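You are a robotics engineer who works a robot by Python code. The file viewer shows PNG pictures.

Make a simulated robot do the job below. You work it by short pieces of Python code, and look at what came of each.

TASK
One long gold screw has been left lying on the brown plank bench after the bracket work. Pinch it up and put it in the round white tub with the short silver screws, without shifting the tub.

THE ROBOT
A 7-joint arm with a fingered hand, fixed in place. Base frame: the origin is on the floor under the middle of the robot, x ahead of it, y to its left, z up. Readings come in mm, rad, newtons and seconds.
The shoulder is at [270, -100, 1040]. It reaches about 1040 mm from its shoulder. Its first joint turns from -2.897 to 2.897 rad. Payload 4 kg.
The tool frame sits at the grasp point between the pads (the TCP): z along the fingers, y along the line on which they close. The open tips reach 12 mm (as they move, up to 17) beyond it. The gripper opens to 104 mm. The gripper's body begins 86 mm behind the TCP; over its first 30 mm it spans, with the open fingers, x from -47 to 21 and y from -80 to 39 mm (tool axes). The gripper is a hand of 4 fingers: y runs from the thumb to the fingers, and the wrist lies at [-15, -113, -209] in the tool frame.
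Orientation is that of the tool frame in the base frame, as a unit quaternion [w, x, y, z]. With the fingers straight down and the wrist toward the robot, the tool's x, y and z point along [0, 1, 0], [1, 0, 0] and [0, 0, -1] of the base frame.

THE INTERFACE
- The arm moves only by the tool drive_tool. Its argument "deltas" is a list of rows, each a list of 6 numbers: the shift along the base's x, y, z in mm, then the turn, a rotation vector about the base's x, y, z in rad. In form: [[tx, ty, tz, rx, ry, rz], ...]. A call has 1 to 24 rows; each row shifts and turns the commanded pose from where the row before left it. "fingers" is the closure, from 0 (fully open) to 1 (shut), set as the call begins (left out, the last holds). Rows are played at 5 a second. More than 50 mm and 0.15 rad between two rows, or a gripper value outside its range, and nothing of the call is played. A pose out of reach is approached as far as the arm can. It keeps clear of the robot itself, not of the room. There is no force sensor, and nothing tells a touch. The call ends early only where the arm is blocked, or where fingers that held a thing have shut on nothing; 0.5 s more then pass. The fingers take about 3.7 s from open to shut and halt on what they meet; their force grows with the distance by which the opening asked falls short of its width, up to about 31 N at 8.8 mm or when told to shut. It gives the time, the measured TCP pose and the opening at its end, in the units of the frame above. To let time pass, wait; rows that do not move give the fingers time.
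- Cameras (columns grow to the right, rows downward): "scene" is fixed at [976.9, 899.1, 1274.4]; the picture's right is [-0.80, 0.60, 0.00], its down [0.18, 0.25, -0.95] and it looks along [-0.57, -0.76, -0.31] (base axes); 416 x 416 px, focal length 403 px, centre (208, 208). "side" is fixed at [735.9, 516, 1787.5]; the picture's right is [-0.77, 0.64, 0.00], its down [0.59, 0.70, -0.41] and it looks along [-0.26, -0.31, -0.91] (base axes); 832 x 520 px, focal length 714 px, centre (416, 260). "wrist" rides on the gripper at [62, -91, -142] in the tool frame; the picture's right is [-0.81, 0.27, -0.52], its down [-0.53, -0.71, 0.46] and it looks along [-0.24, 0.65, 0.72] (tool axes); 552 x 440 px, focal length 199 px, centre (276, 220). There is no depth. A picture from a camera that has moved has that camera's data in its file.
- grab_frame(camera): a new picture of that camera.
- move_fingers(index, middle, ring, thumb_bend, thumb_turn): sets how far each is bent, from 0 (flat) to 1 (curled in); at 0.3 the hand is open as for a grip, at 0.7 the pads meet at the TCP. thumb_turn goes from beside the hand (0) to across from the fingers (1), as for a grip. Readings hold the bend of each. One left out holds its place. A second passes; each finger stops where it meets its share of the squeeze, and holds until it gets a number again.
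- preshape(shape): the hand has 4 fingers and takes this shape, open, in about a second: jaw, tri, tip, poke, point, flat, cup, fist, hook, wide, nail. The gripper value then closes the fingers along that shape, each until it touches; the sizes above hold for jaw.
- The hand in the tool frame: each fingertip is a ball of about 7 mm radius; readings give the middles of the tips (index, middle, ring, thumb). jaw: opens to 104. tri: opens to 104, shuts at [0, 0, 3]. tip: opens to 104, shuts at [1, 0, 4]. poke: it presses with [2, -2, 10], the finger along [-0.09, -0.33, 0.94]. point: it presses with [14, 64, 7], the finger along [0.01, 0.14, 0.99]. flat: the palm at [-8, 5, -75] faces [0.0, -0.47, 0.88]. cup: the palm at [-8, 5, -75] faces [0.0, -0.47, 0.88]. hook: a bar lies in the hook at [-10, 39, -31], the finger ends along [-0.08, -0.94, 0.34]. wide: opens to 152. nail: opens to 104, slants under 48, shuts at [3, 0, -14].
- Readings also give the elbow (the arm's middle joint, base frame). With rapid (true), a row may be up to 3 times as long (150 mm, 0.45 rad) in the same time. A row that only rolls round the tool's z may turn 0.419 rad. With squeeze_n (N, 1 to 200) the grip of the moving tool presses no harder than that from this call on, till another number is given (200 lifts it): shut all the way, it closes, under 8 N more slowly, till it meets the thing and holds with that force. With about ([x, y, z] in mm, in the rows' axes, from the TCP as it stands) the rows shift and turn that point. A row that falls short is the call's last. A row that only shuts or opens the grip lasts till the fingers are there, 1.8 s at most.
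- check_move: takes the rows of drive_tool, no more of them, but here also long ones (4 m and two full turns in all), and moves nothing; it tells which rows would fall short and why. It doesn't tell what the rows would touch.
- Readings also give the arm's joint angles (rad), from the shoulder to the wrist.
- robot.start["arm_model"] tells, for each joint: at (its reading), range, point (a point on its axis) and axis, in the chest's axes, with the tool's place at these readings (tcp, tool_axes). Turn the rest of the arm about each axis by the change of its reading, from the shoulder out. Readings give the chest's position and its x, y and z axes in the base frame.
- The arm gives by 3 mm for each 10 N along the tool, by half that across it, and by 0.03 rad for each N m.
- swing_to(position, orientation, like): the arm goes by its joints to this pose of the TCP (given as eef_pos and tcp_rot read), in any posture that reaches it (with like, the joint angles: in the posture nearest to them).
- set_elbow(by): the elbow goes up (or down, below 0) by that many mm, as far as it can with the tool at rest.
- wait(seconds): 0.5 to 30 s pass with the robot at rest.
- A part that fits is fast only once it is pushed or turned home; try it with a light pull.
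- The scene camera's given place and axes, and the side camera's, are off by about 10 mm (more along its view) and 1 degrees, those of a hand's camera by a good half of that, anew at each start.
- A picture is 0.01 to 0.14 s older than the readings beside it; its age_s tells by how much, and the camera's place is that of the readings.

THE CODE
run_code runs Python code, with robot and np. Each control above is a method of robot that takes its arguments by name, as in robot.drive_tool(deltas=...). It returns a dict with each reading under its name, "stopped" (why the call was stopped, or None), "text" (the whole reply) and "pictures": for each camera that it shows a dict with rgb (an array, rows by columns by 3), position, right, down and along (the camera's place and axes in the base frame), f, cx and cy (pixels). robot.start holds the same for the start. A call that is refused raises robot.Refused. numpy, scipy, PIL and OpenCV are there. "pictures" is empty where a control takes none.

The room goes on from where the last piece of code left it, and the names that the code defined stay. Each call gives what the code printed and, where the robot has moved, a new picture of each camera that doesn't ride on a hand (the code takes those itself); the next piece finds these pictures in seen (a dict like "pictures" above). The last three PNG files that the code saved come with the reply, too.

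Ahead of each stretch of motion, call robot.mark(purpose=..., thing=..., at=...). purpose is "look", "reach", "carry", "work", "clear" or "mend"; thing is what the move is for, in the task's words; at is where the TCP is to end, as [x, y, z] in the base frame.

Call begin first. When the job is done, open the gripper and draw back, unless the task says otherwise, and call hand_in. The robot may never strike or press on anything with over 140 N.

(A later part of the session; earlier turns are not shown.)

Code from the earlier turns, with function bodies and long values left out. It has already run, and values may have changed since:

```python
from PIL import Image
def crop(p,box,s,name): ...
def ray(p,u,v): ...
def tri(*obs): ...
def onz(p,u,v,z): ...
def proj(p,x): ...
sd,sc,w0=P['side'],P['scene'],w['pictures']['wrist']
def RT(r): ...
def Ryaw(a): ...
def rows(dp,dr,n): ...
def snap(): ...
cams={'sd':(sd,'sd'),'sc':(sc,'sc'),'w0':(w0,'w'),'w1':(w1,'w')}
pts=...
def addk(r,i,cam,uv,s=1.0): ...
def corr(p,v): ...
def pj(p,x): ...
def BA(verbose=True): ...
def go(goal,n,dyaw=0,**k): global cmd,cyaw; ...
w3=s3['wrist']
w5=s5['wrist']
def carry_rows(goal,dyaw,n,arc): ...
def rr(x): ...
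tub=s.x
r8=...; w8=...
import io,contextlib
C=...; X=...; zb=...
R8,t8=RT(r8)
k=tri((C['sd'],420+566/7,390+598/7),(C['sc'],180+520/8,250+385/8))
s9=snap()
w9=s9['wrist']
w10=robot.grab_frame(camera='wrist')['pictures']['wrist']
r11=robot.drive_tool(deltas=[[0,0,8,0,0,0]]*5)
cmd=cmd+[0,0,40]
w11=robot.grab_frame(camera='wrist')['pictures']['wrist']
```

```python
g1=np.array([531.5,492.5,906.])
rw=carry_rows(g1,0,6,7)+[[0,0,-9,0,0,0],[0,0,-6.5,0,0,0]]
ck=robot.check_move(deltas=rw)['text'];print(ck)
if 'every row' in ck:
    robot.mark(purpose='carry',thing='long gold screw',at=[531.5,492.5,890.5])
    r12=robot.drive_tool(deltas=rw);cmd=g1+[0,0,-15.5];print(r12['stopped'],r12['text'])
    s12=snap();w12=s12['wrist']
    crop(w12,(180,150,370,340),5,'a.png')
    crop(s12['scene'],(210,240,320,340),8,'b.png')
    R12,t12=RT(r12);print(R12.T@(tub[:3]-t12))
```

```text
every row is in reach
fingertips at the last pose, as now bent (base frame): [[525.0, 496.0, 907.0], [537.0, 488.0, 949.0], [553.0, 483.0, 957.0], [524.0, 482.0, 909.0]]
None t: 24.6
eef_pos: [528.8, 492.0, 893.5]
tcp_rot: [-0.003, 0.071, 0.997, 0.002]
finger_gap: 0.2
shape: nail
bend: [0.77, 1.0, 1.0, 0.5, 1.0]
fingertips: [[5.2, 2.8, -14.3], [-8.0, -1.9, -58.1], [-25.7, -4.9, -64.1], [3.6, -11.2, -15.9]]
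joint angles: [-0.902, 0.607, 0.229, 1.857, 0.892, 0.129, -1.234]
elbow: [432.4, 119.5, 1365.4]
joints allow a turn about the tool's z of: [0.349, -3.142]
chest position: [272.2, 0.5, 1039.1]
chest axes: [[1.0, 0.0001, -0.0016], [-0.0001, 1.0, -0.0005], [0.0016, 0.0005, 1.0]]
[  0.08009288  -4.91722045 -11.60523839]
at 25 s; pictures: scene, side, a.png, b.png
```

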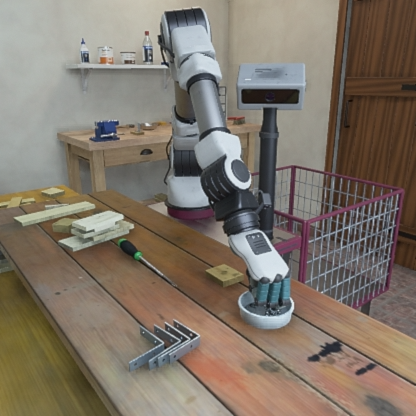

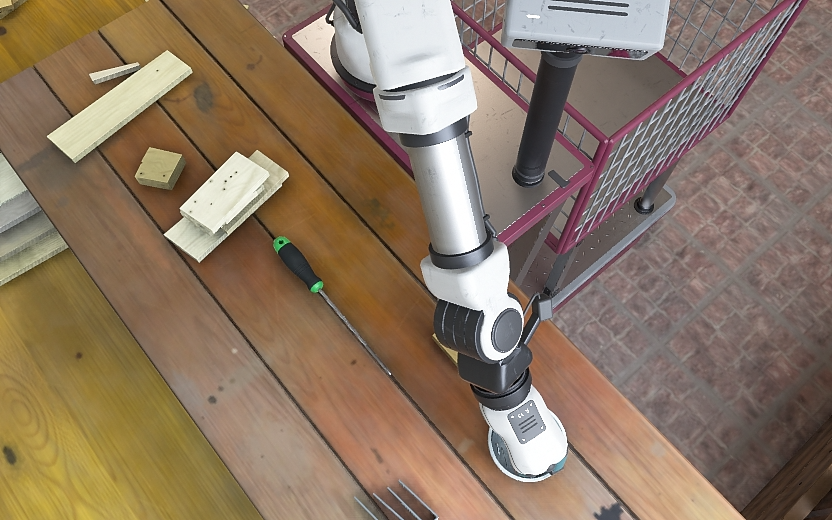

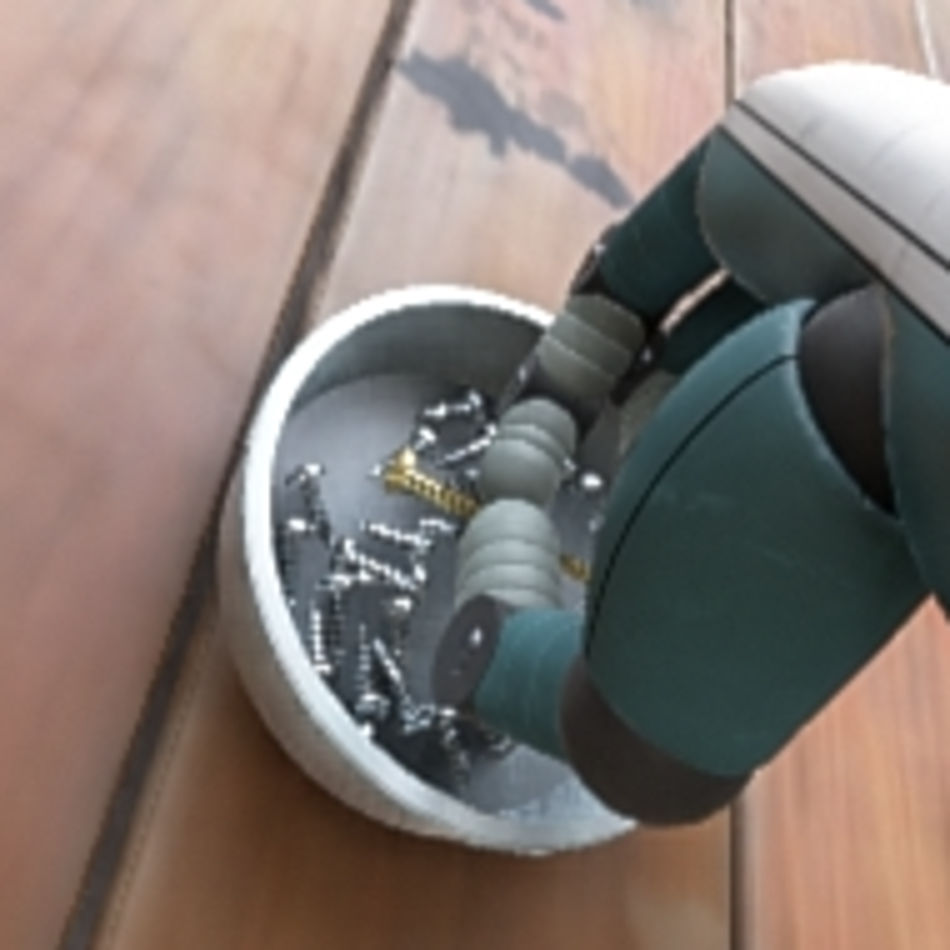

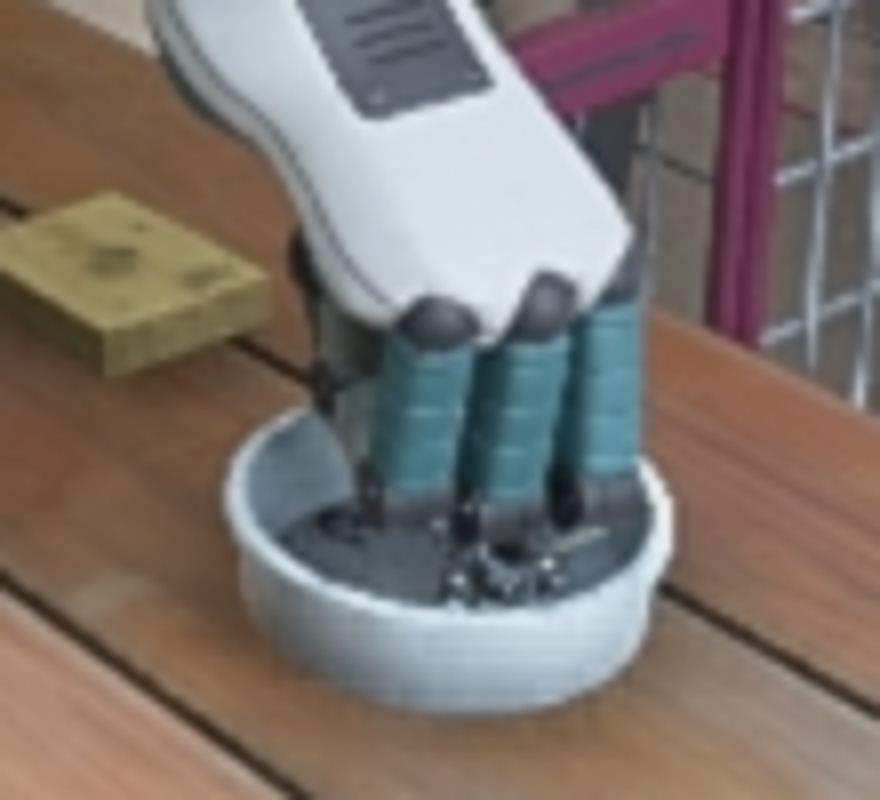

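```python
robot.mark(purpose='clear',thing='long gold screw',at=cmd.tolist())
r13=go(cmd,1,fingers=0.86)
s13=snap()
crop(s13['wrist'],(180,150,370,340),5,'a.png')
crop(s13['scene'],(210,240,320,340),8,'b.png')
```

```text
None t: 25.9
eef_pos: [528.6, 492.1, 893.4]
tcp_rot: [-0.003, 0.071, 0.997, 0.002]
finger_gap: 15.2
shape: nail
bend: [0.73, 0.93, 0.95, 0.5, 1.0]
fingertips: [[3.1, 14.3, -13.7], [-8.2, -4.1, -46.8], [-25.1, -6.8, -57.1], [3.5, -16.0, -15.0]]
joint angles: [-0.902, 0.607, 0.229, 1.857, 0.892, 0.129, -1.234]
elbow: [432.4, 119.5, 1365.4]
joints allow a turn about the tool's z of: [0.349, -3.142]
chest position: [272.1, 0.5, 1039.1]
chest axes: [[1.0, 0.0, -0.0016], [0.0, 1.0, -0.0005], [0.0016, 0.0005, 1.0]]
at 26 s; pictures: scene, side, a.png, b.png
```

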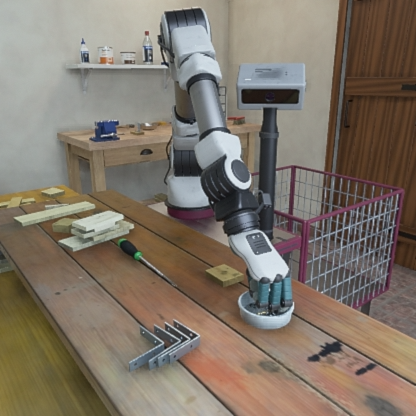

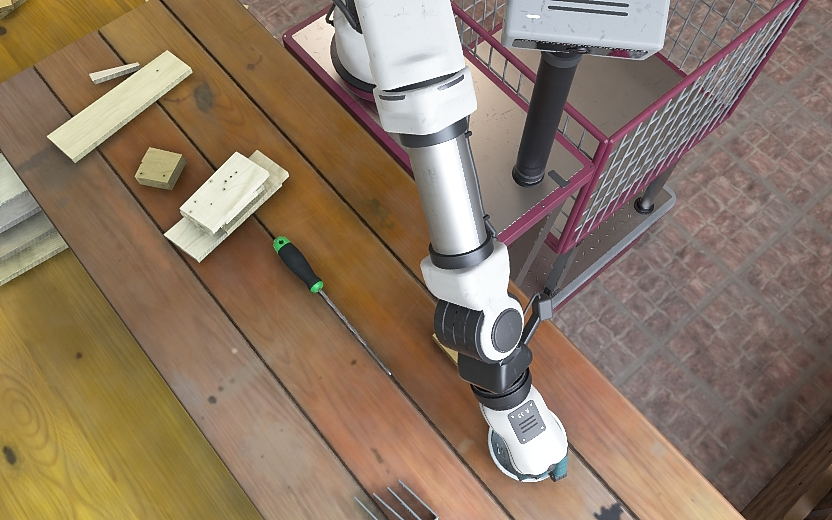

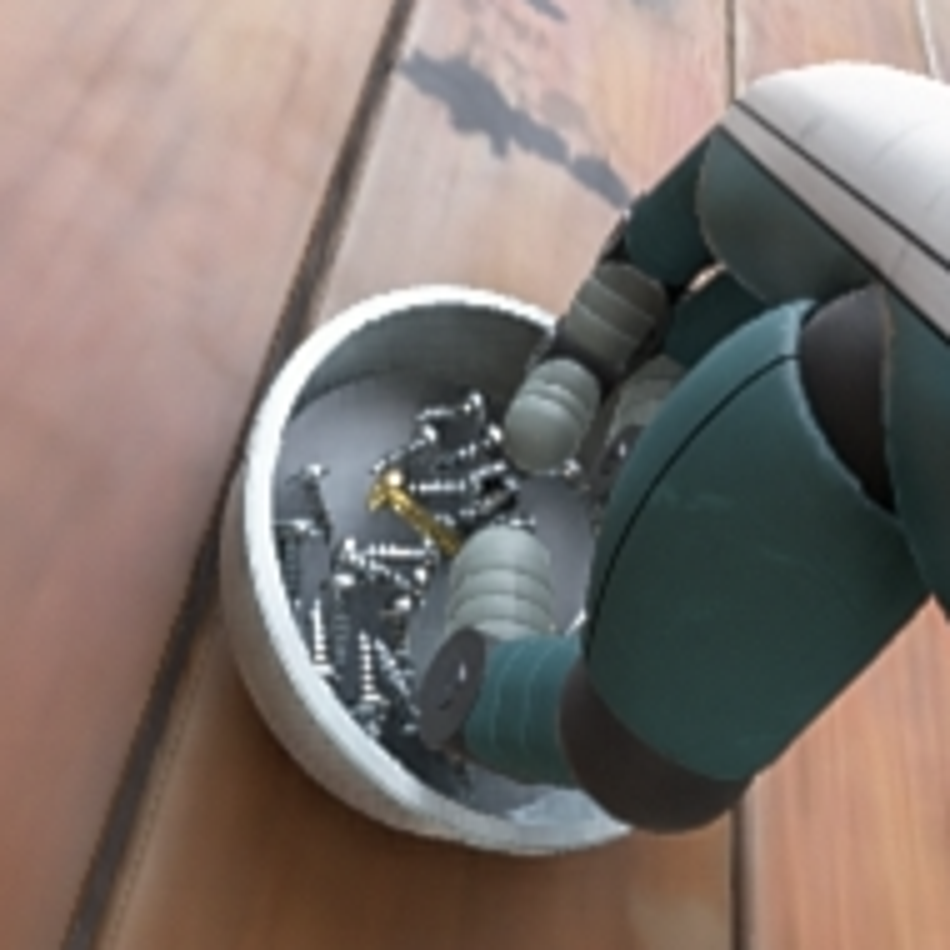

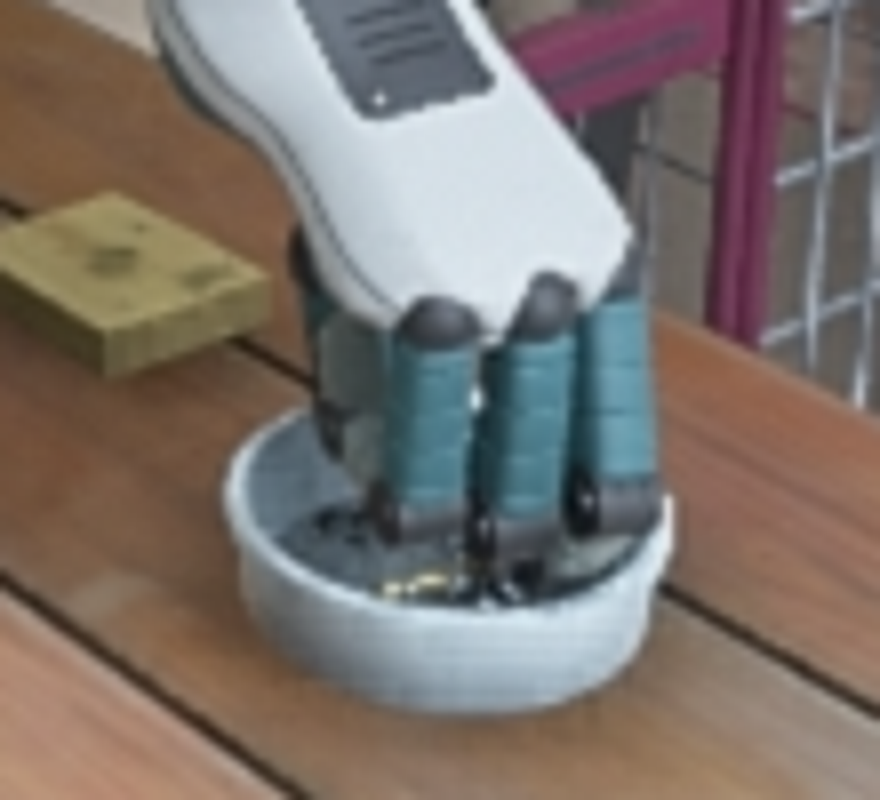

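```python
end=np.array([550,420,1060.])
ck=robot.check_move(deltas=[[0,0,45,0,0,0],list(end-cmd-[0,0,45])+[0,0,0]])['text'];print(ck)
if 'every row' in ck:
    robot.mark(purpose='clear',thing='round white tub',at=end.tolist())
    go(cmd+[0,0,45],2)
    r14=go(end,8,fingers=0.0,squeeze_n=200)
    s14=snap()
    a=np.array(sd['rgb'])[395:490,480:575];b=np.array(s14['side']['rgb'])[395:490,480:575]
    Image.fromarray(np.hstack([a,b])).resize((190*6,95*6),Image.BICUBIC).save('a.png')
    a=np.array(sc['rgb'])[275:340,225:305];b=np.array(s14['scene']['rgb'])[275:340,225:305]
    Image.fromarray(np.hstack([a,b])).resize((160*7,65*7),Image.BICUBIC).save('b.png')
```

```text
every row is in reach
fingertips at the last pose, as now bent (base frame): [[546.0, 433.0, 1076.0], [555.0, 415.0, 1110.0], [571.0, 409.0, 1118.0], [542.0, 404.0, 1077.0]]
None t: 26.9
eef_pos: [527.2, 492.4, 938.1]
tcp_rot: [-0.003, 0.071, 0.997, 0.002]
finger_gap: 15.2
shape: nail
bend: [0.73, 0.93, 0.95, 0.5, 1.0]
fingertips: [[3.1, 14.3, -13.7], [-8.6, -3.2, -48.1], [-25.3, -6.9, -54.9], [3.5, -16.0, -15.0]]
joint angles: [-1.016, 0.524, 0.079, 1.838, 0.827, 0.244, -1.112]
elbow: [394.2, 111.9, 1387.9]
joints allow a turn about the tool's z of: [0.349, -3.142]
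chest position: [272.1, 0.5, 1039.1]
chest axes: [[1.0, 0.0, -0.0015], [0.0, 1.0, -0.0005], [0.0015, 0.0005, 1.0]]
None t: 29.0
eef_pos: [547.7, 418.2, 1061.5]
tcp_rot: [-0.003, 0.071, 0.997, 0.002]
finger_gap: 99.9
shape: nail
bend: [0.31, 0.93, 0.95, 0.32, 0.97]
fingertips: [[-0.1, 57.2, 2.9], [-9.2, -3.6, -47.6], [-25.3, -6.9, -54.9], [0.4, -60.6, 2.6]]
joint angles: [-1.061, 0.264, -0.11, 1.871, 0.67, 0.508, -0.972]
elbow: [347.2, 29.1, 1438.4]
joints allow a turn about the tool's z of: [1.571, -2.793]
chest position: [272.1, 0.2, 1039.1]
chest axes: [[1.0, 0.0, -0.0015], [0.0, 1.0, -0.0002], [0.0015, 0.0002, 1.0]]
at 29 s; pictures: scene, side, a.png, b.png
```

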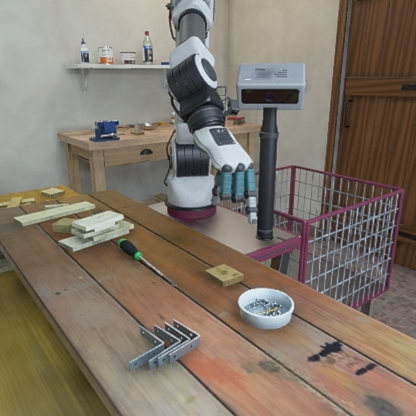

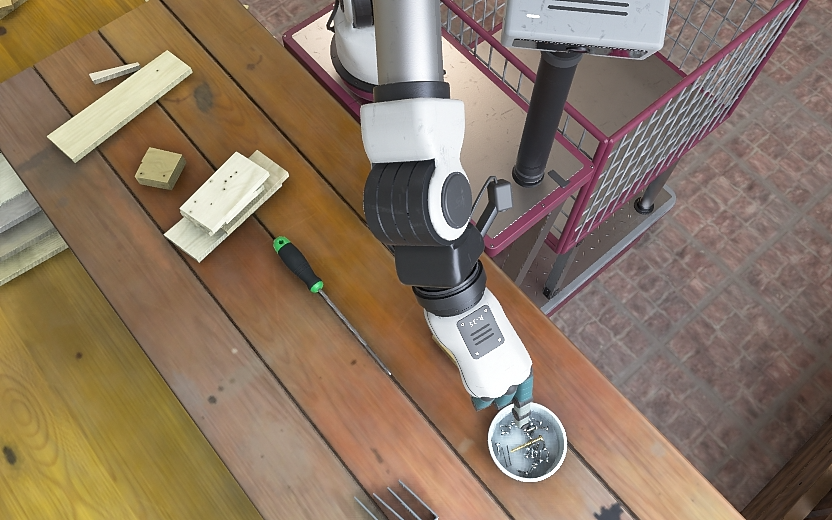

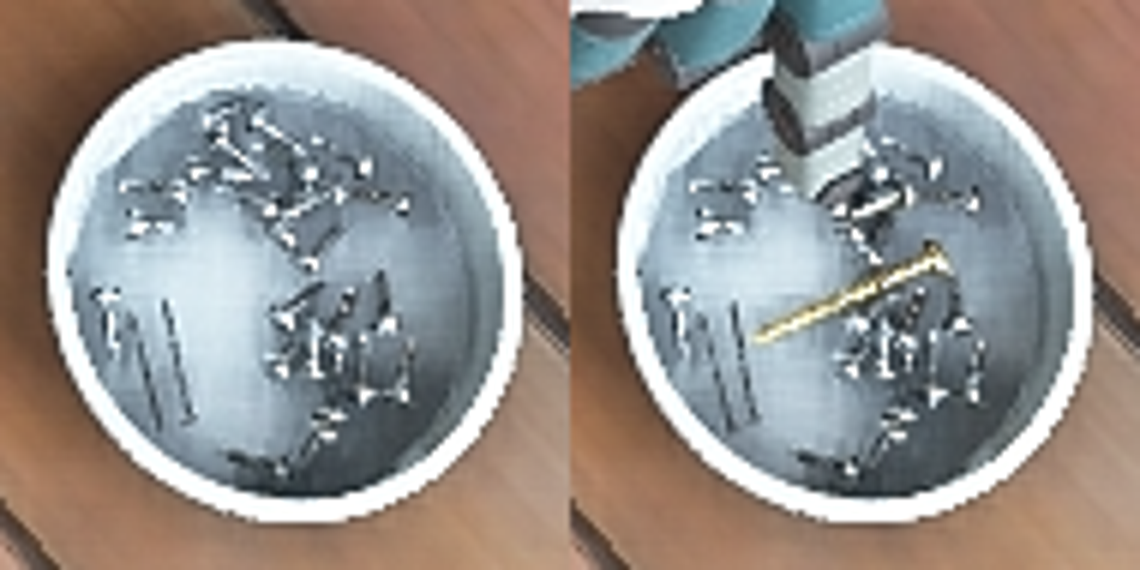

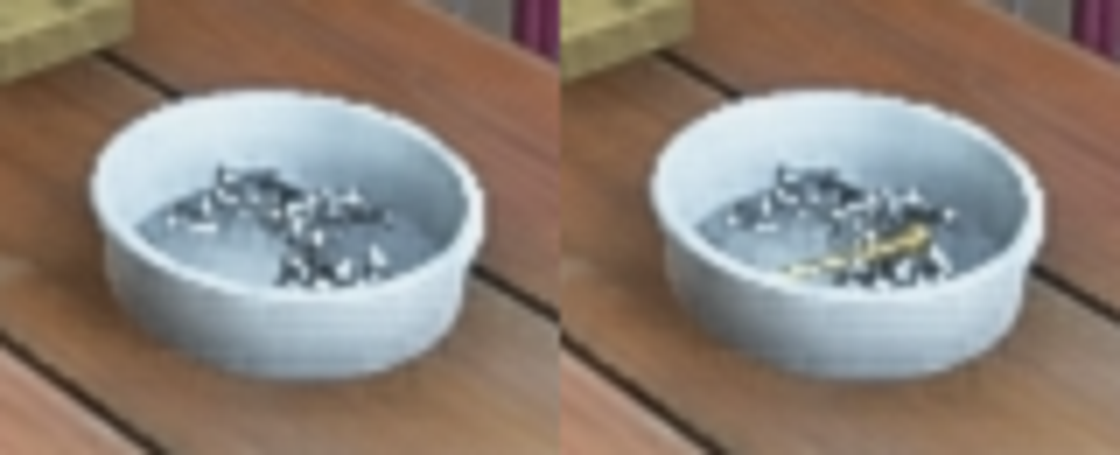

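Request:
hand_in()

```text
Handed in.
```

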